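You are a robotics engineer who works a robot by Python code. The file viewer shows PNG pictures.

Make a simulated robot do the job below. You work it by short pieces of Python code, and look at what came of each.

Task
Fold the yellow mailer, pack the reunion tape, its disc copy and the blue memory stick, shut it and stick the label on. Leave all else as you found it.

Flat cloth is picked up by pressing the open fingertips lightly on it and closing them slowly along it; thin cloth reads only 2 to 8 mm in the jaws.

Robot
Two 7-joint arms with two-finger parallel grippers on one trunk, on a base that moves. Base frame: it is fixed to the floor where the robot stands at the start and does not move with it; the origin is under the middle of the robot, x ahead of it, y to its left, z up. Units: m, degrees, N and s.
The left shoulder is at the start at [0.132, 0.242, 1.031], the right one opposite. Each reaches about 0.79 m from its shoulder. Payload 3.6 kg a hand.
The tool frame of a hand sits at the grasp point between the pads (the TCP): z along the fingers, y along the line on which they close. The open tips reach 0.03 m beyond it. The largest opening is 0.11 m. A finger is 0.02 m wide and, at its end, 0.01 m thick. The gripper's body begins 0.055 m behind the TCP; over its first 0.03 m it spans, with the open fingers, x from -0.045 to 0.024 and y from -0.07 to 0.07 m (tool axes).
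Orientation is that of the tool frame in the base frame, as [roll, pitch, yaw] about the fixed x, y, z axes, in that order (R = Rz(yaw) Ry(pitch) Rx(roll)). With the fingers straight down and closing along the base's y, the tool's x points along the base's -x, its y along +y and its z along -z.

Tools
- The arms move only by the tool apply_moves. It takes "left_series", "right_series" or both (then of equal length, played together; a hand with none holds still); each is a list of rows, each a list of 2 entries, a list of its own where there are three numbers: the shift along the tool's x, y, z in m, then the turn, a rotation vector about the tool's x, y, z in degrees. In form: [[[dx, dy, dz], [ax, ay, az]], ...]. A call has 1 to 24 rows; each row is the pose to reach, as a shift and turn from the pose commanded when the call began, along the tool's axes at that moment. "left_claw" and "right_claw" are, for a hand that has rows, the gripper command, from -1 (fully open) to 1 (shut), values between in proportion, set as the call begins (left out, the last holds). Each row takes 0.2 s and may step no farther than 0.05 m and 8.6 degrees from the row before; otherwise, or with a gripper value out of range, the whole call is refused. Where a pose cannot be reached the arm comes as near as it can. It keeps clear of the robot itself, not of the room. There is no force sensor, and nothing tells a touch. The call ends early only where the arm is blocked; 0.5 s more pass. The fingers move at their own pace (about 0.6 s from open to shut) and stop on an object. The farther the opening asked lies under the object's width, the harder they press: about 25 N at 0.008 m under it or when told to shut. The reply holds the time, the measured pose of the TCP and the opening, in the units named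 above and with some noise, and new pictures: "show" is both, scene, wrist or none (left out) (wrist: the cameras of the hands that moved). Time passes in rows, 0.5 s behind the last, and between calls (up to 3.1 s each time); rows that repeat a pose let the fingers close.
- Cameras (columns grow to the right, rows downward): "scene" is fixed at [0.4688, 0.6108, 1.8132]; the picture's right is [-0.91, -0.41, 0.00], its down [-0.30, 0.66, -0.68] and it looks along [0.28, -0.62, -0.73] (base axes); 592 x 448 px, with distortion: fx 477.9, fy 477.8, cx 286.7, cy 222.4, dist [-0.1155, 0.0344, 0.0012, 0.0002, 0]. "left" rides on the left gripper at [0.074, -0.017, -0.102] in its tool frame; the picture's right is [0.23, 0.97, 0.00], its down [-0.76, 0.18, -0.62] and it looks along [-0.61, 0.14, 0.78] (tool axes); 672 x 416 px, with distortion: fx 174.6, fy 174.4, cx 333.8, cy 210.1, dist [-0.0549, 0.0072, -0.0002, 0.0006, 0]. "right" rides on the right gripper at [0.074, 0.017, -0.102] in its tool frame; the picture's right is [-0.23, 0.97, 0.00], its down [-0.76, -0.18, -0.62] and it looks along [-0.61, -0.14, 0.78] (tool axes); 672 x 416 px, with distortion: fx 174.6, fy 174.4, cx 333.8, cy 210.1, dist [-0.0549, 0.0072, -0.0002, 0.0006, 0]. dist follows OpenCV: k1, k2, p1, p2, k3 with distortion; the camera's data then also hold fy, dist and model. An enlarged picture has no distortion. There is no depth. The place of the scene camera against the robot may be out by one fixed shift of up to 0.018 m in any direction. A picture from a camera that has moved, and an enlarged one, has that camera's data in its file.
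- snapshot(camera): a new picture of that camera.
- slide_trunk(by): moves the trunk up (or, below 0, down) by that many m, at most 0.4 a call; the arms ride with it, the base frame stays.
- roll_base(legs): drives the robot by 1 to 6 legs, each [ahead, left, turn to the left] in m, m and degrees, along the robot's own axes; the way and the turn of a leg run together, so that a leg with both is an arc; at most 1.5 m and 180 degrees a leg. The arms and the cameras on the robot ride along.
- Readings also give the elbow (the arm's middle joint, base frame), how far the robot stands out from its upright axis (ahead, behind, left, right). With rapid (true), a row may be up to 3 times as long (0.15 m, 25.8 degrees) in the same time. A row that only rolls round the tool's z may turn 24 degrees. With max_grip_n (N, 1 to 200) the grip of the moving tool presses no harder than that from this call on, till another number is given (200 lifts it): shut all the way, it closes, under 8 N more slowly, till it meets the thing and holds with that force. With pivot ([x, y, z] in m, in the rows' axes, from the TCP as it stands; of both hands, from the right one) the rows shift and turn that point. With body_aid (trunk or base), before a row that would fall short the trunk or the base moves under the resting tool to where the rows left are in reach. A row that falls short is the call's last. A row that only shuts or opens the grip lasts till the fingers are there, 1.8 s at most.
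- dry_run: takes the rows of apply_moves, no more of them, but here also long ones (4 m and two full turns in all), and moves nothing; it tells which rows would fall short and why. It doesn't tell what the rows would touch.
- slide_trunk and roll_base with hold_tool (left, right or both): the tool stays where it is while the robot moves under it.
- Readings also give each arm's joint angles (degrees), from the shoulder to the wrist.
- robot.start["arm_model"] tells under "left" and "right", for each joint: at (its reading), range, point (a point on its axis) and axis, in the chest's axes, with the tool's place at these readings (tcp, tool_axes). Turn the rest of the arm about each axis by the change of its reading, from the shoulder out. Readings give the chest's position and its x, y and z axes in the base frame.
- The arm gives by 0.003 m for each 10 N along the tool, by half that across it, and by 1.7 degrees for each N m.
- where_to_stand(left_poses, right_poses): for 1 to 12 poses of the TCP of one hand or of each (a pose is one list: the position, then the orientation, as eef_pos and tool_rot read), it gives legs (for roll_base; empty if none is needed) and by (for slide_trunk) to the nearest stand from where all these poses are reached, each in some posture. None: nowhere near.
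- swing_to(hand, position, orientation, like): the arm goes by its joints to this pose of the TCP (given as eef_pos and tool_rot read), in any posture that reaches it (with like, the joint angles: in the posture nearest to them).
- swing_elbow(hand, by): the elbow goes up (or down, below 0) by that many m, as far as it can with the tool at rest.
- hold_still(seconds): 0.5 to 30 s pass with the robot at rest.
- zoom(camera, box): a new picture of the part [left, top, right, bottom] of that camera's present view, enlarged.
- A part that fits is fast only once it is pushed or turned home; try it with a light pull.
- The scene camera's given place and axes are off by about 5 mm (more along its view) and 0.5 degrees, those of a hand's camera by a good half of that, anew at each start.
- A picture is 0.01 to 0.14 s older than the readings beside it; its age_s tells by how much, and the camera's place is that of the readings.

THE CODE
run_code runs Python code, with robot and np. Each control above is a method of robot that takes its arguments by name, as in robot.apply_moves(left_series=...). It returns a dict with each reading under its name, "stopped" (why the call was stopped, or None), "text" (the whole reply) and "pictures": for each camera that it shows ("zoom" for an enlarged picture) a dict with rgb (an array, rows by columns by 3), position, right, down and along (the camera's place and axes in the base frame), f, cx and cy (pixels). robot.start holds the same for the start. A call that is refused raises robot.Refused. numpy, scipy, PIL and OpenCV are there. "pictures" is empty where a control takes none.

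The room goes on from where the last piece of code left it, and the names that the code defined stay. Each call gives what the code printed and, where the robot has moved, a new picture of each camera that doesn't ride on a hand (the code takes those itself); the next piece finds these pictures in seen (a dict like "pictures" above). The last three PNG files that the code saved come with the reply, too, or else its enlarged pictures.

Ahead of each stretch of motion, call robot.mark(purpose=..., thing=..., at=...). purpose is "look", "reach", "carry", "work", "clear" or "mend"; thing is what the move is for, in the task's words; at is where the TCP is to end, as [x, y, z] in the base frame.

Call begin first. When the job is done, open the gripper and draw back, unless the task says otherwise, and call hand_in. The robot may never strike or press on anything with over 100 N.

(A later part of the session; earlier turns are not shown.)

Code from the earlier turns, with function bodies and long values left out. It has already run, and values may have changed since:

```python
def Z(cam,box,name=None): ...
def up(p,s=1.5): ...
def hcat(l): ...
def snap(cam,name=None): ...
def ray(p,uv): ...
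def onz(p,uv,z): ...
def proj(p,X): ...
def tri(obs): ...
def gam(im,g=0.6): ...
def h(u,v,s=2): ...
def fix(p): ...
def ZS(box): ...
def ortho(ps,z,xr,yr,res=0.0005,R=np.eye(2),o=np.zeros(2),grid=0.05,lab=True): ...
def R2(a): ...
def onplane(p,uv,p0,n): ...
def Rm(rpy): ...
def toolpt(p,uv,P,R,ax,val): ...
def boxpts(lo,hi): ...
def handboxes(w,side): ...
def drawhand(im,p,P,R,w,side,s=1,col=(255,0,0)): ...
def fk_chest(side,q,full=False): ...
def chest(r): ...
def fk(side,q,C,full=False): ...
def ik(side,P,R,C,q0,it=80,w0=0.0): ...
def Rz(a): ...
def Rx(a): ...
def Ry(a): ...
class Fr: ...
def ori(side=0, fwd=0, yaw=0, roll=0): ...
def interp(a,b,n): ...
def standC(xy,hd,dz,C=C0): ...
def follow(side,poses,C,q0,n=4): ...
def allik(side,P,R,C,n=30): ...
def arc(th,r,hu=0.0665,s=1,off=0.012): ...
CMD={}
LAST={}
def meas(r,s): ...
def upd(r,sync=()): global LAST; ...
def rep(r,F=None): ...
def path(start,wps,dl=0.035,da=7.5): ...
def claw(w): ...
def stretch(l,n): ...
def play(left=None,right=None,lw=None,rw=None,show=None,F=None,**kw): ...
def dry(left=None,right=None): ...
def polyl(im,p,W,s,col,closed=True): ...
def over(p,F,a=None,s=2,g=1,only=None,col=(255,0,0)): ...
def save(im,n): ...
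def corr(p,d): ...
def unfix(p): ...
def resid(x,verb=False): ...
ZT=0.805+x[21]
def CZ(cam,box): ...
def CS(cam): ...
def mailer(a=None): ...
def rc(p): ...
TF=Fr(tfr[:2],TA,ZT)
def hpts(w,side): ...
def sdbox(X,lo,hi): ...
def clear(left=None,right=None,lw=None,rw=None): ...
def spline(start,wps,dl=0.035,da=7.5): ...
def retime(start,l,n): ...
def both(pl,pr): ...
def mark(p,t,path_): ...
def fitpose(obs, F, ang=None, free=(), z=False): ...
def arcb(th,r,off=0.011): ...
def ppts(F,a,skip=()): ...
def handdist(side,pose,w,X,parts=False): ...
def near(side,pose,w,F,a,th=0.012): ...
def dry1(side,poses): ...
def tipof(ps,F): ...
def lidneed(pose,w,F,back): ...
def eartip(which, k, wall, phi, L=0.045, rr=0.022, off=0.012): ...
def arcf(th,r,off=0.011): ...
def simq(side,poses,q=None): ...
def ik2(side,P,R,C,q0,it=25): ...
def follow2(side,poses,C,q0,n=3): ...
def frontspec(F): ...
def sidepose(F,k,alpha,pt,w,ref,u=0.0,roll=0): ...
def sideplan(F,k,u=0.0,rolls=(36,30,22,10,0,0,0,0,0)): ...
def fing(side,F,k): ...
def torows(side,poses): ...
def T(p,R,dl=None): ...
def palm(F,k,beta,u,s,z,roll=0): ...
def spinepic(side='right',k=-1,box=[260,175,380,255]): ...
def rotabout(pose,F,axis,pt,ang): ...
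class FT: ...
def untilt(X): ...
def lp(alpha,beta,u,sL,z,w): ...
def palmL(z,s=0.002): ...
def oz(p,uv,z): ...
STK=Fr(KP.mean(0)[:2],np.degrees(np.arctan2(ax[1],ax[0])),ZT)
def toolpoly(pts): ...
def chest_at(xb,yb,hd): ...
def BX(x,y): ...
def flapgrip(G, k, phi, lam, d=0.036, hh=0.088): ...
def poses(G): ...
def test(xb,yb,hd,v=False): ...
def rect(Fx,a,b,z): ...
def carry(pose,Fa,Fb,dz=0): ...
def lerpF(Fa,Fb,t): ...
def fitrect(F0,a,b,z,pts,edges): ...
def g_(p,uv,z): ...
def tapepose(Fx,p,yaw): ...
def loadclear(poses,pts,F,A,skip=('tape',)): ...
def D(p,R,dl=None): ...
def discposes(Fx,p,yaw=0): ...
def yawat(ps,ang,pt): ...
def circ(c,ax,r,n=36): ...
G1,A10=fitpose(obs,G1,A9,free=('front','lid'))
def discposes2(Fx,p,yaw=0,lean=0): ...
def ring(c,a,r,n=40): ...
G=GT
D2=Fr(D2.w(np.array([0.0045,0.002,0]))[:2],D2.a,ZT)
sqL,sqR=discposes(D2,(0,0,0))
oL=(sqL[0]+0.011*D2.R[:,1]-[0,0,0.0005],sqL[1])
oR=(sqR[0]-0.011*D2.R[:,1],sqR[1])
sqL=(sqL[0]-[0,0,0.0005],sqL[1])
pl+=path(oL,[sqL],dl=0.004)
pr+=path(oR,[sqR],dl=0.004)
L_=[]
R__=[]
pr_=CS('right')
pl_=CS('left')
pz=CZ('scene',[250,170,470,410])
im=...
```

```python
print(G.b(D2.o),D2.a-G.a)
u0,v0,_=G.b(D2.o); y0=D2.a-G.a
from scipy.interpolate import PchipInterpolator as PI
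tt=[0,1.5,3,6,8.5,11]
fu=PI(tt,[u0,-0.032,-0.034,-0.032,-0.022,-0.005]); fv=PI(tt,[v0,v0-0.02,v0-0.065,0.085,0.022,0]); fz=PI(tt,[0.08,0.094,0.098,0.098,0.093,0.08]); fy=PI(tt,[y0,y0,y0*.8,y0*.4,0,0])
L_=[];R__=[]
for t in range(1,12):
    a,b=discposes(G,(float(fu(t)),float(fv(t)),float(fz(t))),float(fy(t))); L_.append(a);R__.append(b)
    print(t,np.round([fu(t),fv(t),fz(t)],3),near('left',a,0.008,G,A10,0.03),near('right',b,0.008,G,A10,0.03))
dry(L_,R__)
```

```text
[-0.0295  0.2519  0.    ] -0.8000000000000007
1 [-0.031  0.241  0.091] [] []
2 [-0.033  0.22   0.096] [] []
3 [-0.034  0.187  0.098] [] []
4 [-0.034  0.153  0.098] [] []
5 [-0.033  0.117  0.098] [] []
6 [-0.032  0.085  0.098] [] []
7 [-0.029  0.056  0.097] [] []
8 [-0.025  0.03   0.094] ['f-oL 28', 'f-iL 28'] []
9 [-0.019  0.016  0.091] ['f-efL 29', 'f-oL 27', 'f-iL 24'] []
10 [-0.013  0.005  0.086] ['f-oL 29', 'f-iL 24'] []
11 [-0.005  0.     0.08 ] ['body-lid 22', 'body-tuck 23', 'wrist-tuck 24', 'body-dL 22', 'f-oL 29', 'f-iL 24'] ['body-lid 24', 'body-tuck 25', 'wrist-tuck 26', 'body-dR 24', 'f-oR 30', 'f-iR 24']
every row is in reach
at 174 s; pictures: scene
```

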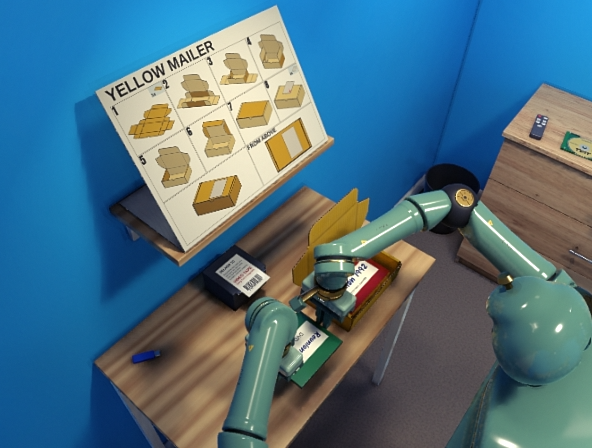

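```python
r=play(left=L_[:5],right=R__[:5],F=G)
pr_=CS('right'); pz=CZ('scene',[250,170,470,410])
for i,p in enumerate((pr_,pz)):
    im=over(p,G,A10,g=0.7); save(im,i)
```

```text
t 175.3 stopped None
left tip [-0.032   0.2006  0.0979] err mm [ 1.7  8.6 -0.4] deg [ 1.3 -0.5 -0.2] w 0.0079 q [ 119   18  -88   89  138 -113   19]
right tip [-0.0322  0.0385  0.0971] err mm [ 1.3 -4.8 -2.1] deg [-0.8  0.4 -0.5] w 0.0072 q [ 134   31 -109   98  -96   96  -56]
at 176 s; pictures: scene, z0.png, z1.png
```

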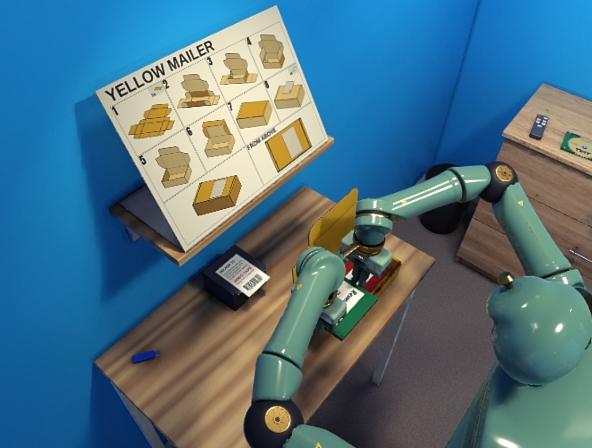

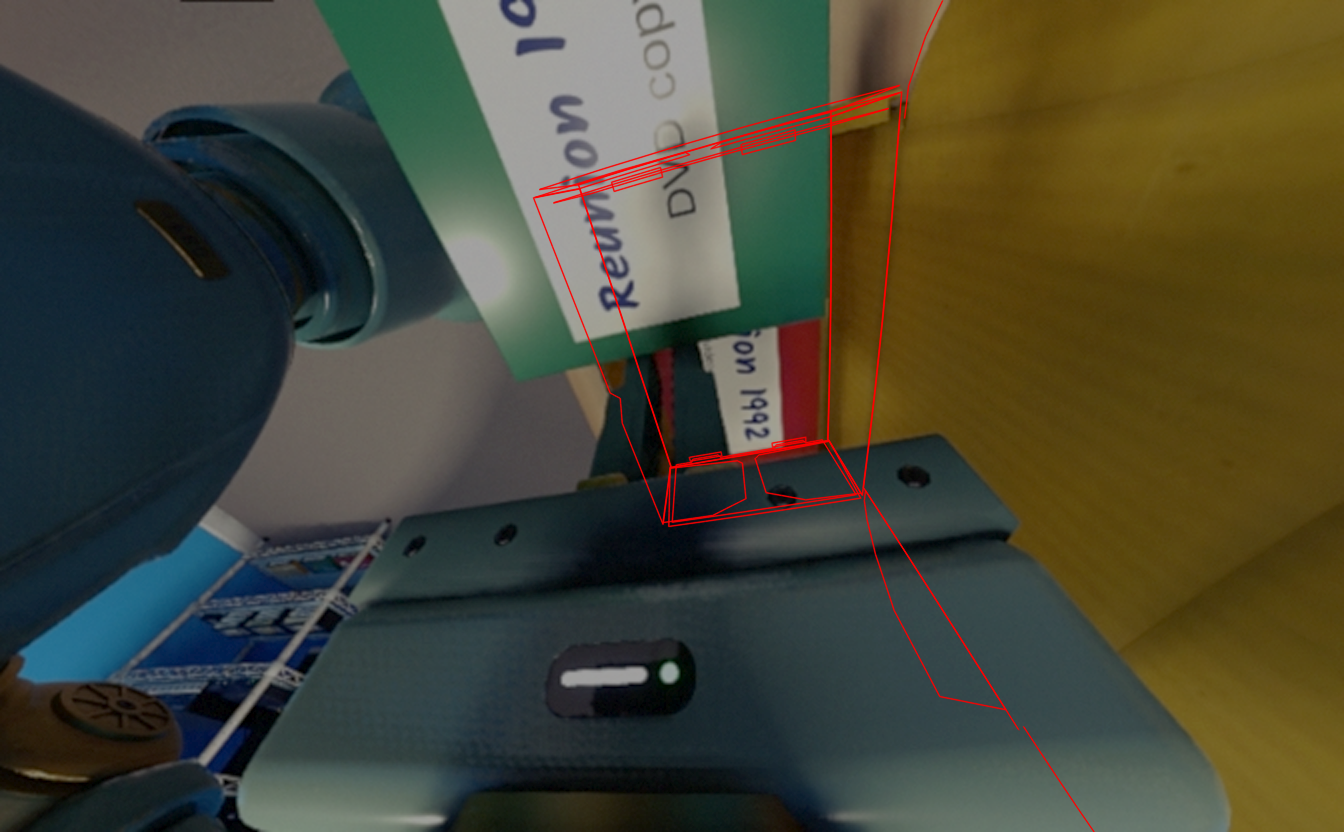

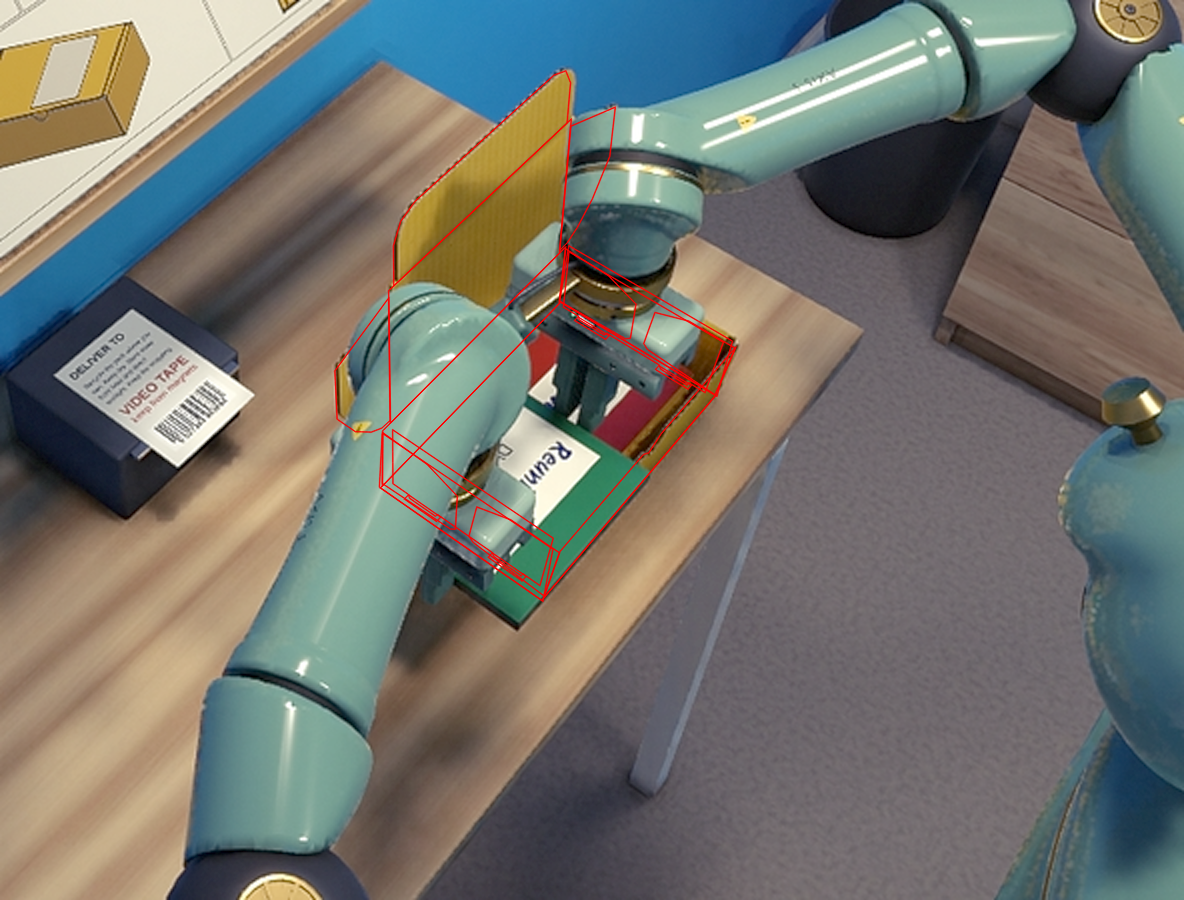

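```python
r=play(left=L_[5:],right=R__[5:],F=G)
pr_=CS('right'); pl_=CS('left'); pz=CZ('scene',[270,190,430,350])
DC=Fr(G.w(np.array([-0.005,0,0]))[:2],G.a,ZT)
for i,p in enumerate((pr_,pl_,pz)):
    im=over(p,G,A10,g=0.7,only=('front','back','lid','oL','iL','oR','iR')); polyl(im,p,rect(DC,0.1243,0.1413,0.0904),2,(0,255,255)); save(im,i)
```

```text
t 177.3 stopped None
left tip [-0.0021  0.081   0.0793] err mm [ 3.4  5.6 -1. ] deg [ 1.4 -0.4  0.1] w 0.0079 q [ 116   -6  -88   60  134 -112   14]
right tip [-0.0044 -0.0813  0.0788] err mm [-0.1 -7.  -2.4] deg [-1.1  0.5 -0.5] w 0.0072 q [ 136   44 -116   95  -98   96  -74]
at 177 s; pictures: scene, z0.png, z1.png, z2.png
```

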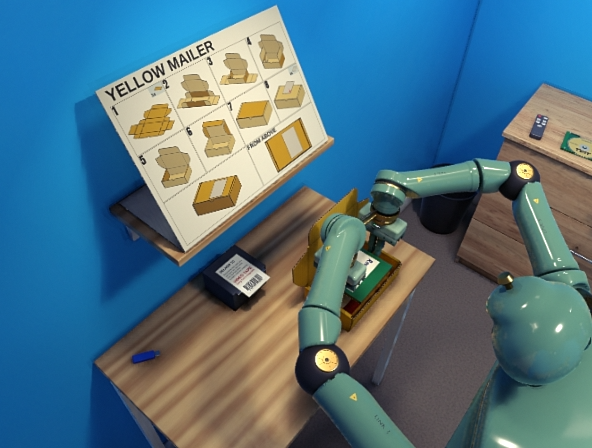

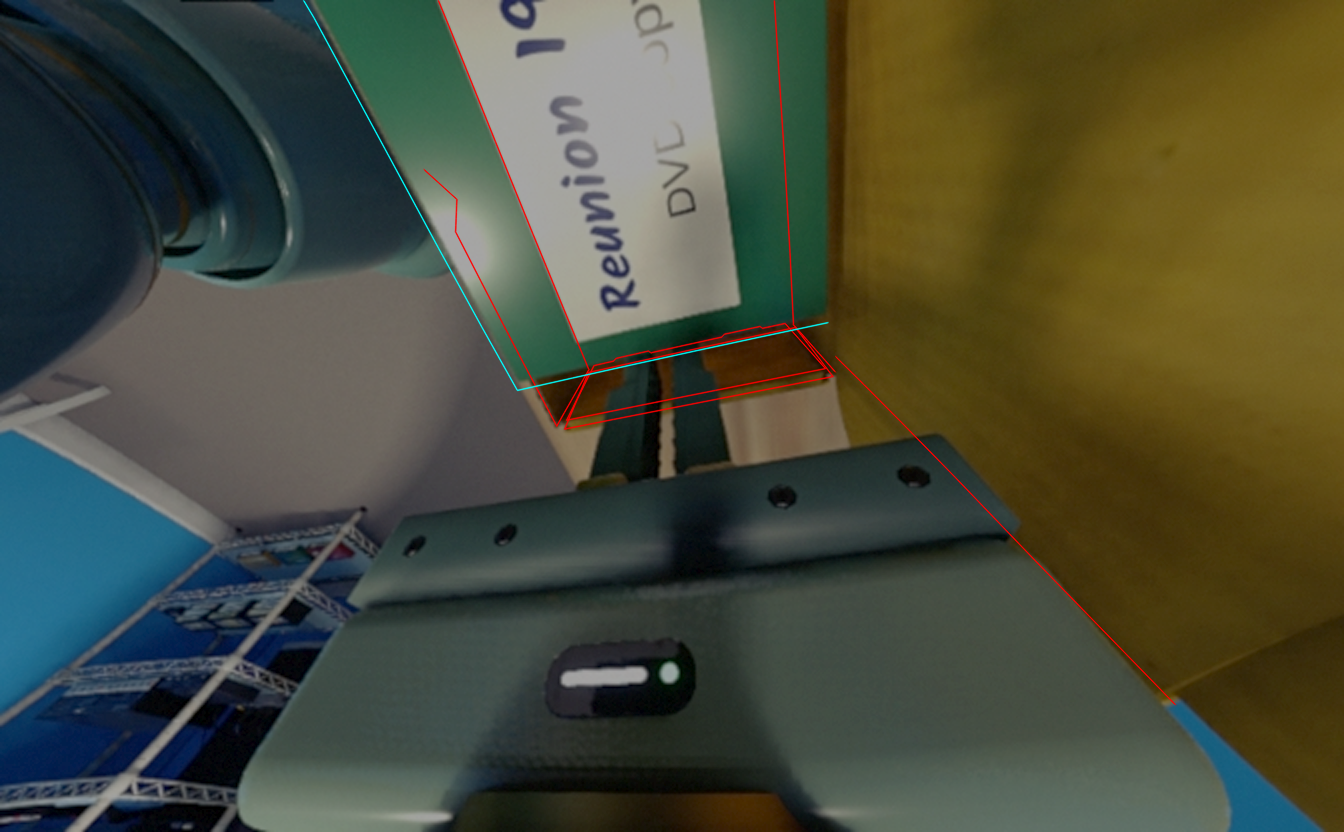

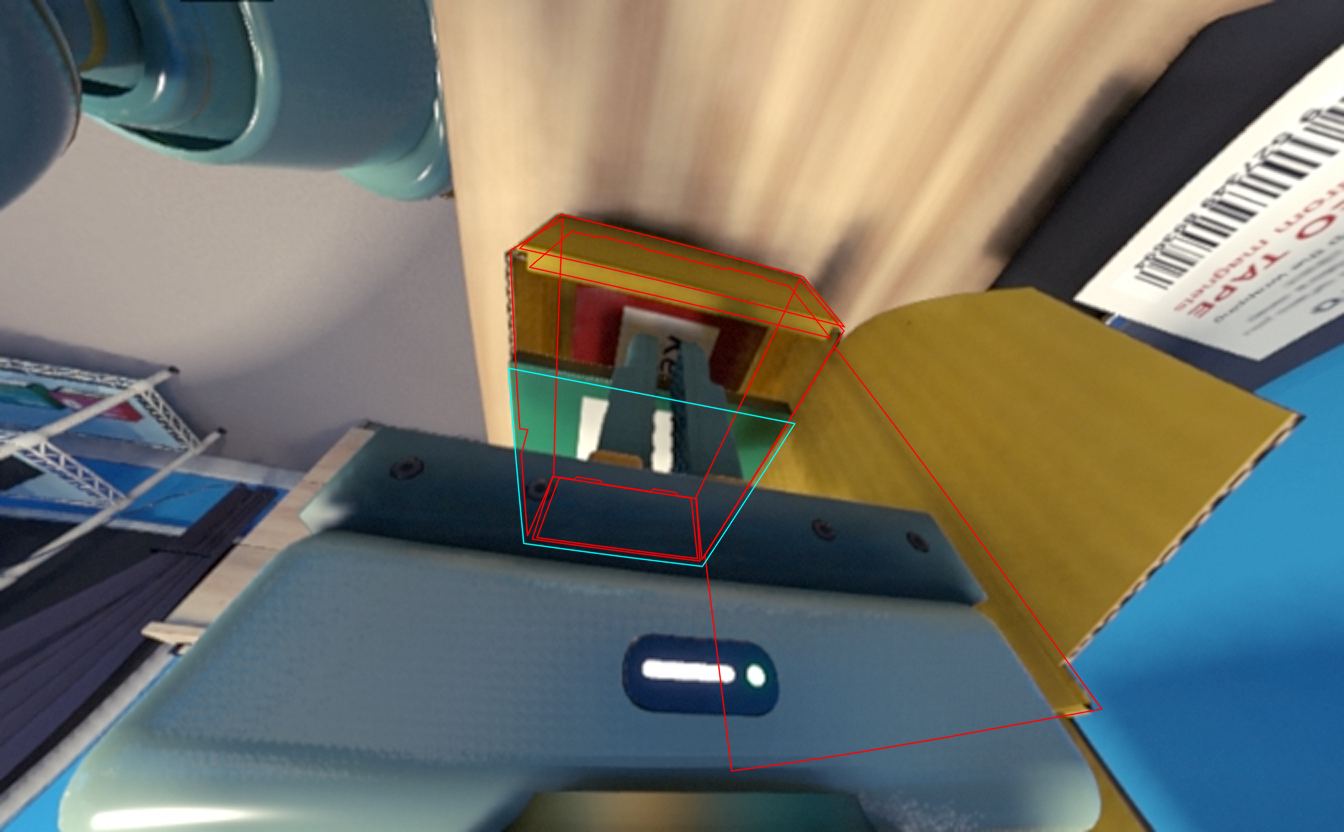

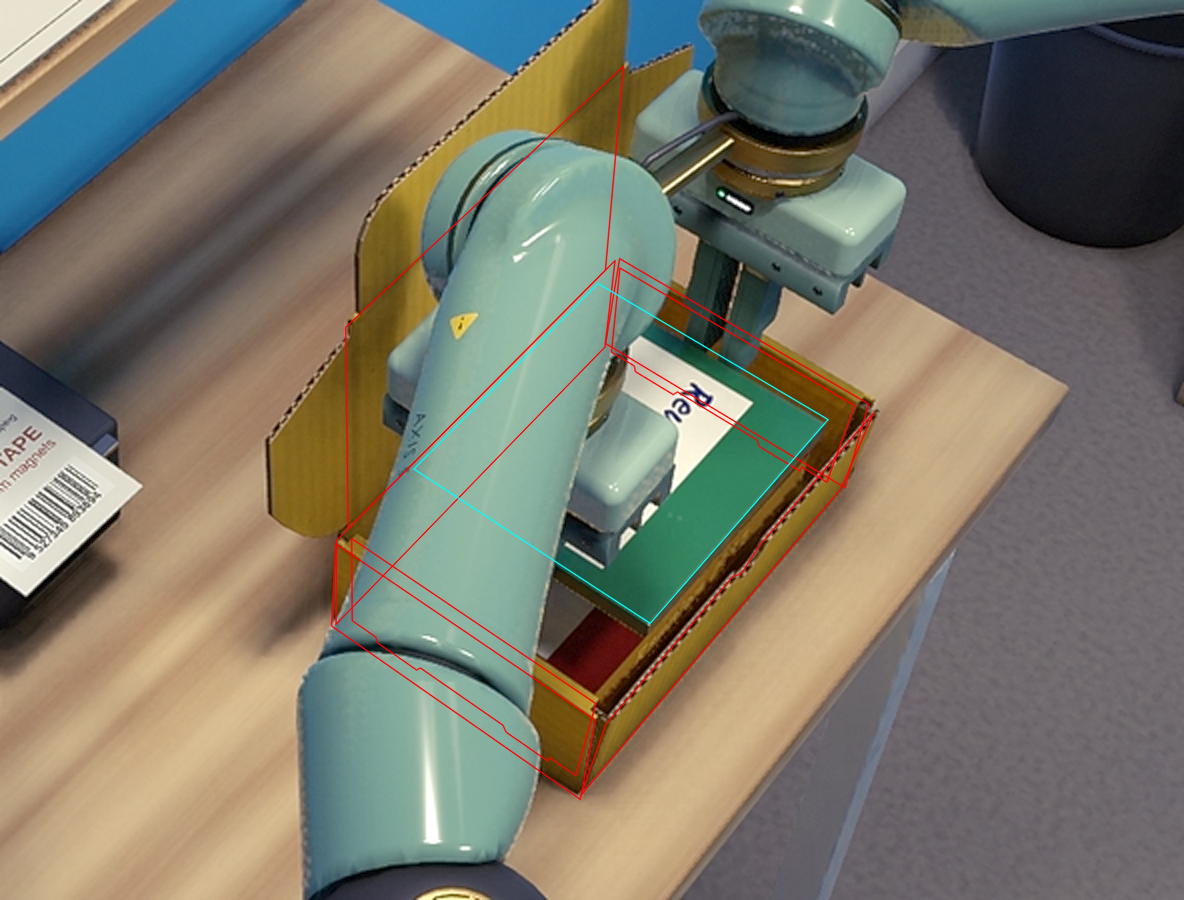

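```python
print(mailer(A10)['back'].round(4)); print(mailer(A10)['lid'].round(4))
L_=[];R__=[]
for u,z in ((-0.003,0.068),(-0.001,0.054),(0.001,0.042),(0.002,0.034),(0.002,0.0305)):
    a,b=discposes(G,(u,0,z)); a=(a[0]-0.001*G.R[:,0],a[1]); b=(b[0]+0.001*G.R[:,0]+[0,0,0.0007],b[1]); L_.append(a);R__.append(b)
r=play(left=L_,right=R__,F=G)
pr_=CS('right'); pl_=CS('left'); pz=CZ('scene',[270,190,430,350])
DC=Fr(G.w(np.array([0.003,0,0]))[:2],G.a,ZT)
for i,p in enumerate((pr_,pl_,pz)):
    im=over(p,G,A10,g=0.6,only=('front','back')); polyl(im,p,rect(DC,0.1243,0.1413,0.0394),2,(0,255,255)); save(im,i)
```

```text
[[ 0.0676 -0.1078  0.0018]
 [ 0.0698 -0.1078  0.0653]
 [ 0.0698  0.1078  0.0653]
 [ 0.0676  0.1078  0.0018]]
[[ 0.0698 -0.0996  0.0653]
 [ 0.077  -0.0996  0.1978]
 [ 0.077   0.0996  0.1978]
 [ 0.0698  0.0996  0.0653]]
t 178.6 stopped None
left tip [0.004  0.0801 0.0322] err mm [3.3 4.8 1.4] deg [ 1.2 -0.4  0.1] w 0.0079 q [ 111   -6  -89   60  127 -108   11]
right tip [ 0.0032 -0.0807  0.0333] err mm [-0.5 -6.4  0.9] deg [-0.9  0.2 -0.5] w 0.0072 q [ 129   43 -116   94 -100   90  -72]
at 179 s; pictures: scene, z0.png, z1.png, z2.png
```

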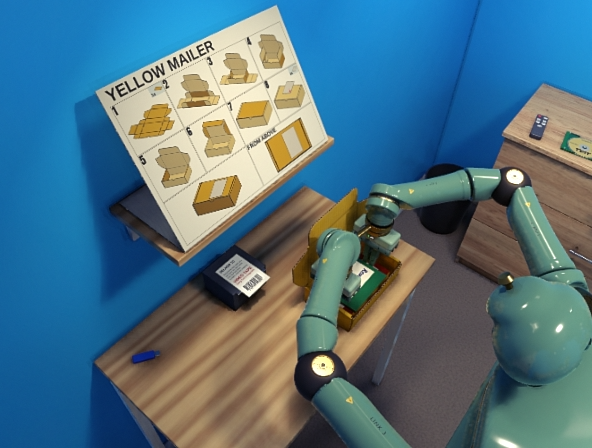

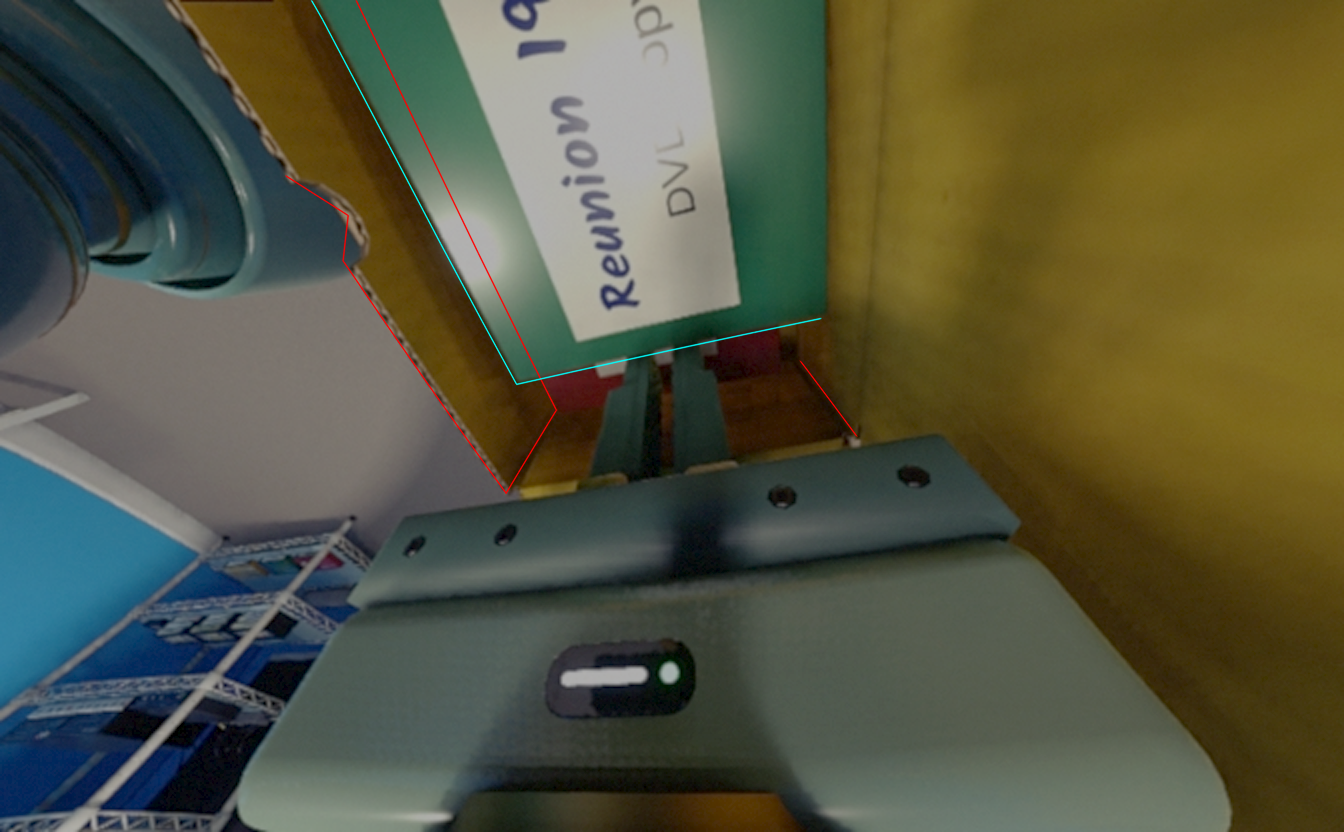

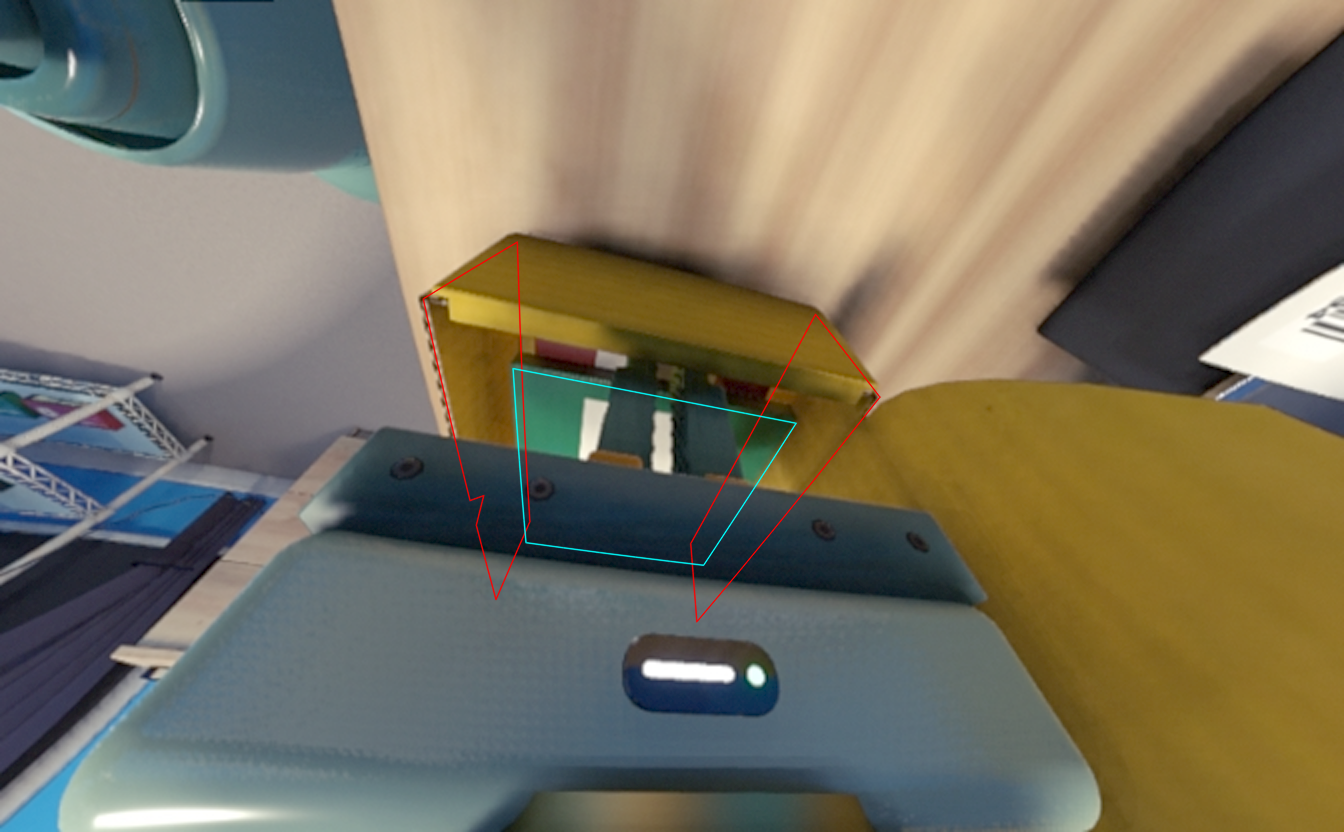

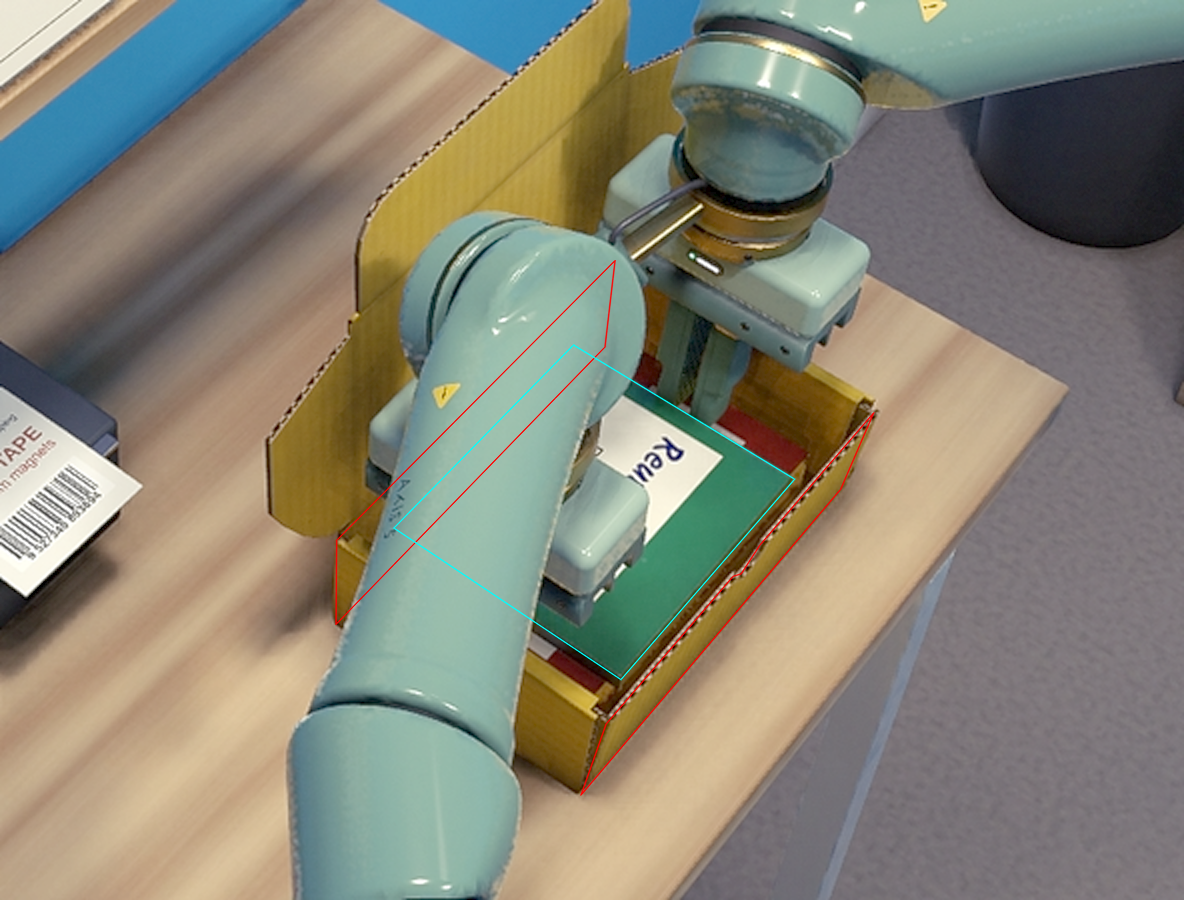

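```python
C=chest(LAST); print(TF.b(C[0]),TF.b(STK.o),STK.a)
pst=CZ('scene',[120,335,170,375]); im=up(pst,2).copy(); polyl(im,pst,rect(STK,0.0515,0.019,0.009),2,(255,0,0)); save(im,0)
for roll in (180,0):
  for side,fwd,yaw in ((0,45,0),(0,45,-10),(0,45,-20),(0,55,0),(0,55,-10),(-10,45,0),(-15,45,0),(-15,40,0),(-20,40,0),(0,50,-15)):
    g=STK.tip(np.array([0,0,0.008]),ori(side,fwd,yaw,roll))
    mid=TF.tip(np.array([0.12,0.52,0.12]),ori(0,20,10,(90+roll)/2))
    o=follow2('left',[mid,g],C,LAST['left_joint angles'],10)
    print(roll,side,fwd,yaw,o[-1][0].round(),round(o[-1][1],4))
```

```text
[-0.3443  0.4005  0.2364] [0.3789 0.7098 0.    ] 42.51496185297235
180 0 45 0 [102.   5. -90.  21.  67. -86. -72.] 0.0206
180 0 45 -10 [102.   1. -88.  11.  65. -74. -89.] 0.0012
180 0 45 -20 [100.  16. -86.  39.  63. -78. -86.] 0.0
180 0 55 0 [100.  -4. -96.   7.  60. -78. -72.] 0.0165
180 0 55 -10 [100.   9. -93.  31.  56. -81. -70.] 0.0
180 -10 45 0 [101.  11. -87.  30.  64. -79. -73.] 0.0
180 -15 45 0 [100.  18. -86.  43.  61. -78. -70.] 0.0
180 -15 40 0 [100.  17. -83.  38.  66. -77. -75.] 0.0
180 -20 40 0 [ 99.  22. -82.  48.  63. -74. -74.] 0.0
180 0 50 -15 [100.  14. -89.  37.  59. -80. -77.] 0.0
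0 0 45 0 [102.  -2. -90.   7.  67. -80. 101.] 0.0217
0 0 45 -10 [102.   1. -88.  11.  65. -74.  91.] 0.0011
0 0 45 -20 [100.  16. -85.  39.  63. -78.  94.] 0.0
0 0 55 0 [100.   1. -93.  18.  58. -84. 114.] 0.0161
0 0 55 -10 [ 99.   9. -89.  31.  54. -82. 109.] 0.0
0 -10 45 0 [101.  11. -86.  30.  63. -79. 107.] 0.0
0 -15 45 0 [ 99.  18. -84.  43.  60. -79. 110.] 0.0
0 -15 40 0 [100.  17. -83.  39.  66. -77. 105.] 0.0
0 -20 40 0 [ 98.  22. -81.  48.  63. -75. 106.] 0.0
0 0 50 -15 [ 99.  14. -87.  37.  58. -81. 103.] 0.0
at 179 s; pictures: z0.png
```

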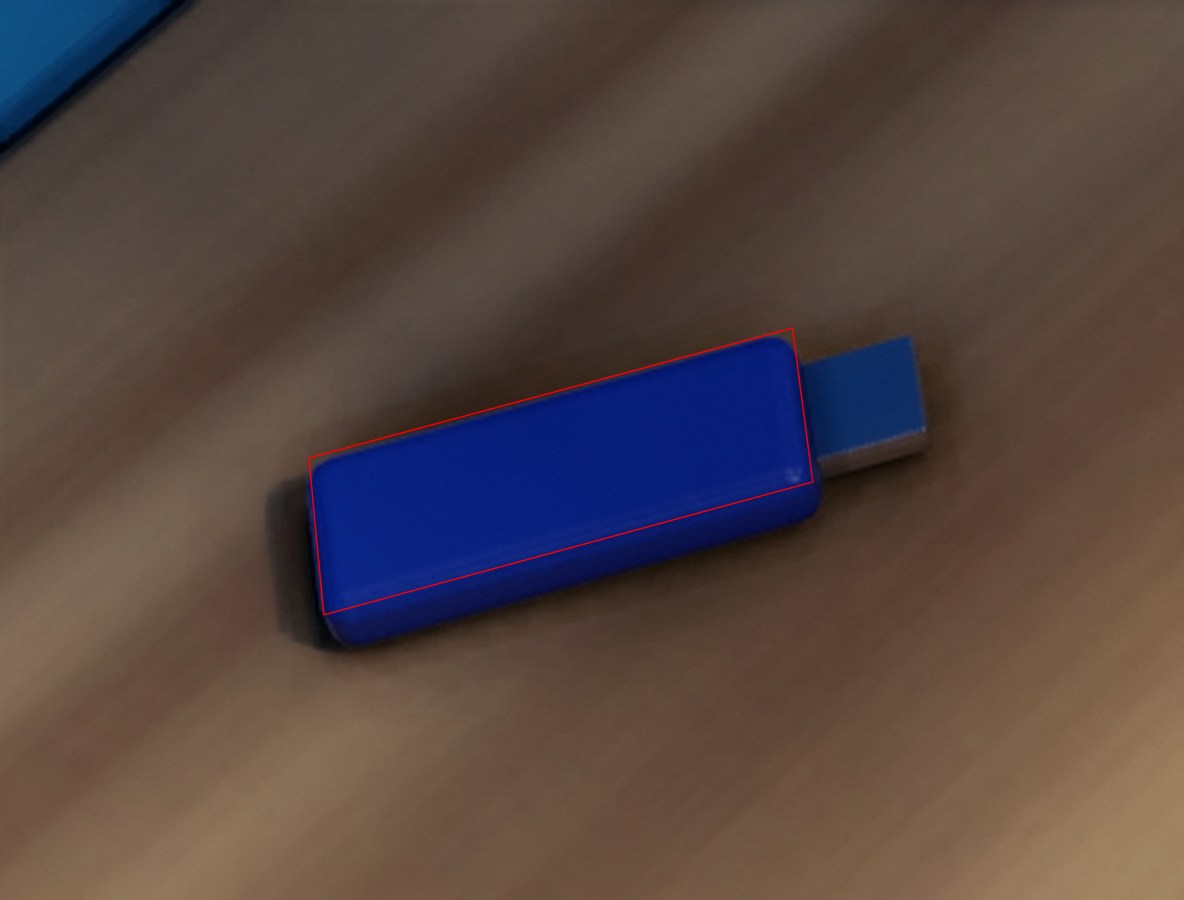

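```python
cl,cr_=CMD['left'],CMD['right']; ev=G.R[:,1]; eu=G.R[:,0]; ez=np.array([0,0,1.])
def offs(c,lst,k): return [(c[0]+eu*u+k*ev*v+ez*z,c[1]) for u,v,z in lst]
lst=[(0,0,-0.002),(0,0.005,-0.002),(0,0.0105,-0.0015),(0,0.0115,0.002),(-0.002,0.0115,0.02),(-0.008,0.011,0.045),(-0.018,0.011,0.064)]
L_=offs(cl,lst,1); R__=offs(cr_,lst,-1)
for a,b in zip(L_,R__): print(tipof(a,G).round(3),near('left',a,0.008,G,A10,0.015),near('right',b,0.008,G,A10,0.015))
mark('clear','disc copy',R__)
r=play(left=L_,right=R__,F=G)
pr_=CS('right'); pl_=CS('left')
for i,p in enumerate((pr_,pl_)):
    im=over(p,G,A10,g=0.6,only=('front','back')); polyl(im,p,rect(DC,0.1243,0.1413,0.0394),2,(0,255,255)); save(im,i)
```

```text
[0.002 0.074 0.029] ['body-lid 13', 'wrist-tuck 14', 'body-dL 13'] ['body-lid 13', 'wrist-tuck 14', 'body-dR 13']
[0.002 0.079 0.029] ['body-lid 13', 'wrist-tuck 14', 'body-dL 13', 'f-iL 12'] ['body-lid 13', 'wrist-tuck 14', 'body-dR 13', 'f-iR 12']
[0.002 0.084 0.029] ['body-lid 13', 'wrist-tuck 14', 'body-dL 13', 'f-efL 12', 'f-ebL 11', 'f-oL 13', 'f-iL 7'] ['body-lid 14', 'wrist-tuck 14', 'body-dR 12', 'f-efR 12', 'f-ebR 12', 'f-oR 13', 'f-iR 7']
[0.002 0.085 0.033] ['body-lid 14', 'wrist-tuck 14', 'body-dL 13', 'f-efL 11', 'f-ebL 11', 'f-oL 12', 'f-iL 6'] ['body-lid 14', 'wrist-tuck 14', 'body-dR 13', 'f-efR 11', 'f-ebR 11', 'f-oR 12', 'f-iR 6']
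[-0.     0.085  0.051] ['f-efL 12', 'f-ebL 12', 'f-oL 13', 'f-iL 7'] ['f-efR 12', 'f-ebR 12', 'f-oR 13', 'f-iR 7']
[-0.006  0.085  0.076] ['f-iL 12'] ['f-iR 13']
[-0.016  0.085  0.095] [] []
t 180.6 stopped None
left tip [-0.0173  0.0856  0.0948] err mm [-1.  1.  0.] deg [ 0.   0.1 -0. ] w 0.0079 q [ 118   -3  -87   66  136 -112   17]
right tip [-0.0144 -0.0847  0.0952] err mm [ 1.6 -0.3 -1.2] deg [0. 0. 0.] w 0.0072 q [ 138   46 -115   97  -98   98  -75]
at 181 s; pictures: scene, z0.png, z1.png
```

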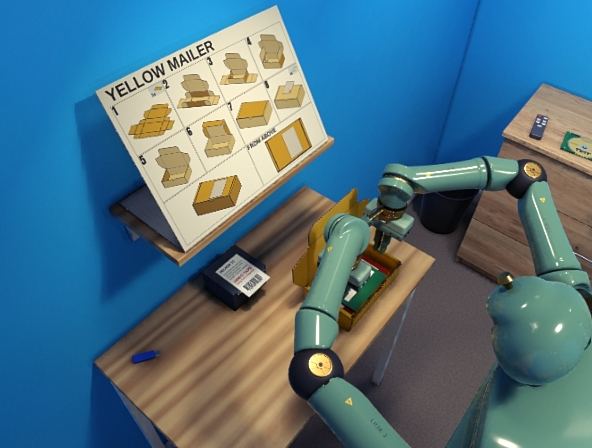

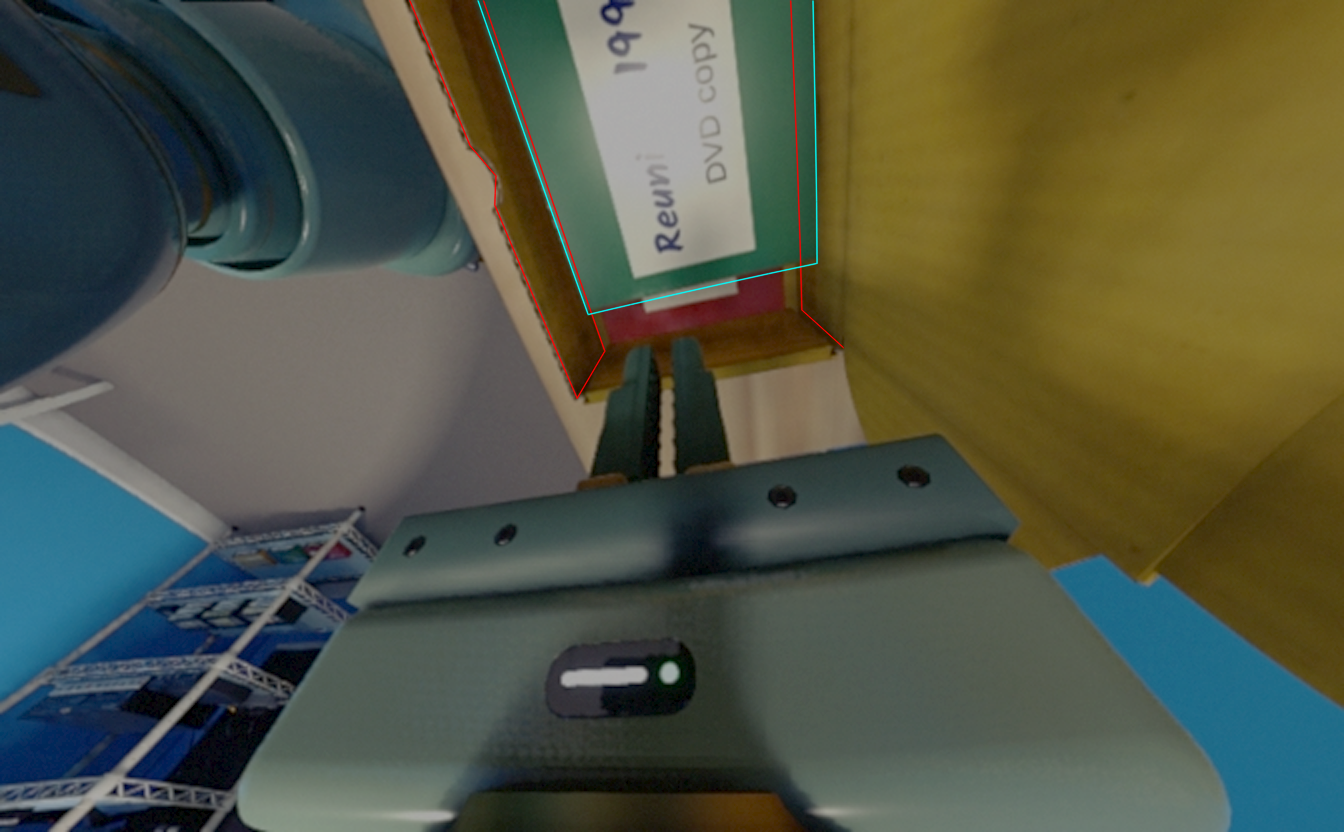

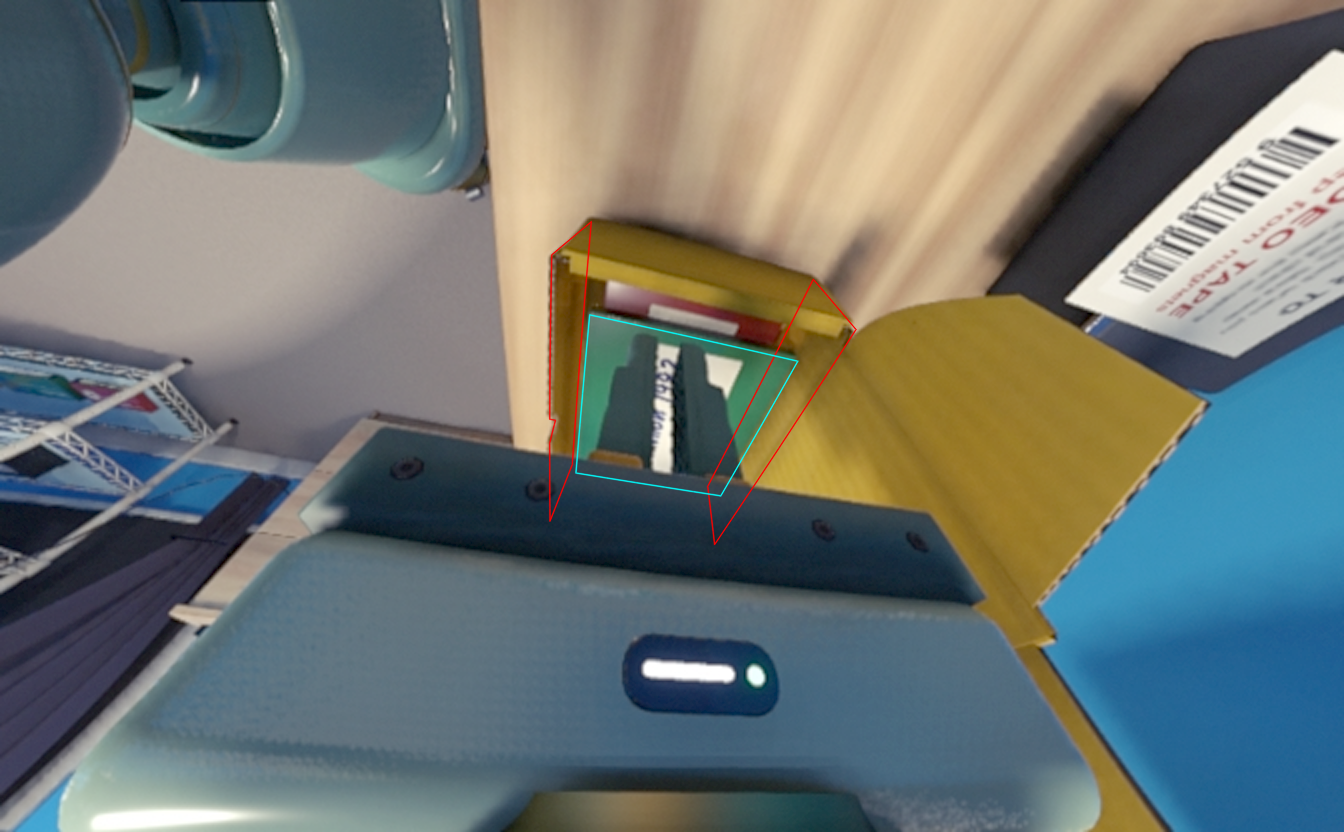

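```python
Rs=ori(0,50,-14,180)
gs=STK.tip(np.array([0.005,0,0.0092]),Rs)
pre=STK.tip(np.array([-0.022,0.005,0.047]),Rs)
pl=spline(CMD['left'],[T((-0.036,0.135,0.108),ori(-2,3,0,92)),T((-0.022,0.24,0.115),ori(0,14,5,118)),TF.tip(np.array([0.235,0.605,0.09]),ori(0,35,25,160)),pre],dl=0.04)
pr=spline(CMD['right'],[T((-0.042,-0.075,0.135),ori(0,0,0,90))],dl=0.015)
clear(pl+[gs],pr,0.045,0.008)
for p in pl[:8]: print(tipof(p,G).round(3),near('left',p,0.045,G,A10,0.035))
o=follow2('left',pl+[gs],chest(LAST),LAST['left_joint angles'],2)
for q,e in o: print(q.round(),round(e,4))
dry(pl+[gs],pr)
```

```text
n 15 {'Ltable': (0.0015, 14)}
[-0.031  0.119  0.105] []
[-0.038  0.151  0.11 ] []
[-0.037  0.183  0.112] []
[-0.031  0.214  0.114] []
[-0.021  0.242  0.115] []
[-0.004  0.269  0.113] []
[0.023 0.297 0.109] []
[0.056 0.326 0.103] []
[ 119.    4.  -86.   78.  136. -114.   22.] 0.0
[ 120.   10.  -87.   87.  135. -115.   22.] 0.0
[ 120.   16.  -87.   94.  133. -115.   17.] 0.0
[ 121.   21.  -87.  100.  130. -115.   10.] 0.0
[ 121.   25.  -87.  103.  127. -115.    3.] 0.0
[ 121.   28.  -88.  104.  123. -115.   -5.] 0.0
[ 119.   31.  -89.  103.  117. -115.  -14.] 0.0
[ 117.   32.  -89.  101.  109. -114.  -25.] 0.0
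[ 114.   33.  -88.   97.  100. -112.  -34.] 0.0
[ 112.   33.  -88.   92.   92. -109.  -42.] 0.0
[ 109.   32.  -88.   85.   85. -107.  -49.] 0.0
[ 107.   29.  -87.   77.   78. -103.  -55.] 0.0
[105.  25. -87.  66.  71. -99. -62.] 0.0
[103.  17. -87.  49.  63. -92. -70.] 0.0
[100.  12. -86.  34.  57. -80. -79.] 0.0
every row is in reach
at 181 s; pictures: scene
```

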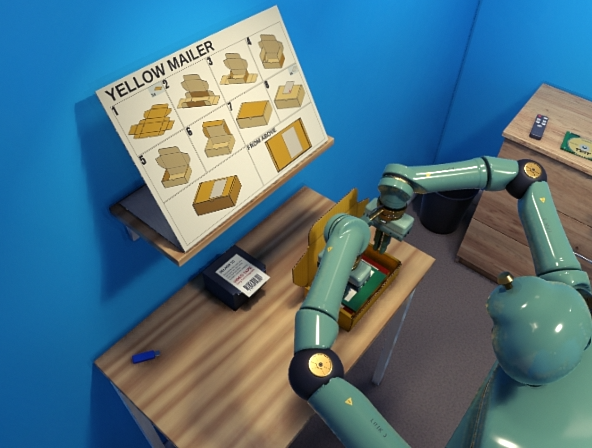

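```python
mark('reach','blue memory stick',[gs])
r=play(left=pl,right=pr,lw=0.045,F=STK)
pl_=CS('left'); im=gam(up(pl_,2),0.7).copy(); polyl(im,pl_,rect(STK,0.0515,0.019,0.009),2,(255,0,0)); save(im,0)
pz=CZ('scene',[280,170,440,330]); save(over(pz,G,A10),1)
c=proj(pl_,STK.o); pzl=CZ('left',[int(c[0])-60,int(c[1])-50,int(c[0])+60,int(c[1])+50]); im=gam(up(pzl,2),0.7).copy(); polyl(im,pzl,rect(STK,0.0515,0.019,0.009),2,(255,0,0)); save(im,2)
```

```text
t 184.1 stopped None
left tip [-0.0217  0.0074  0.0468] err mm [-1.3  1.8 -0.2] deg [0.2 0.1 0.1] w 0.0449 q [101  18 -83  50  61 -94 -70]
right tip [-0.6244 -0.0453  0.134 ] err mm [ 1.4 -1.7 -1. ] deg [0. 0. 0.] w 0.0072 q [ 144   45 -116  101  -98  104  -73]
at 184 s; pictures: scene, z0.png, z1.png, z2.png
```

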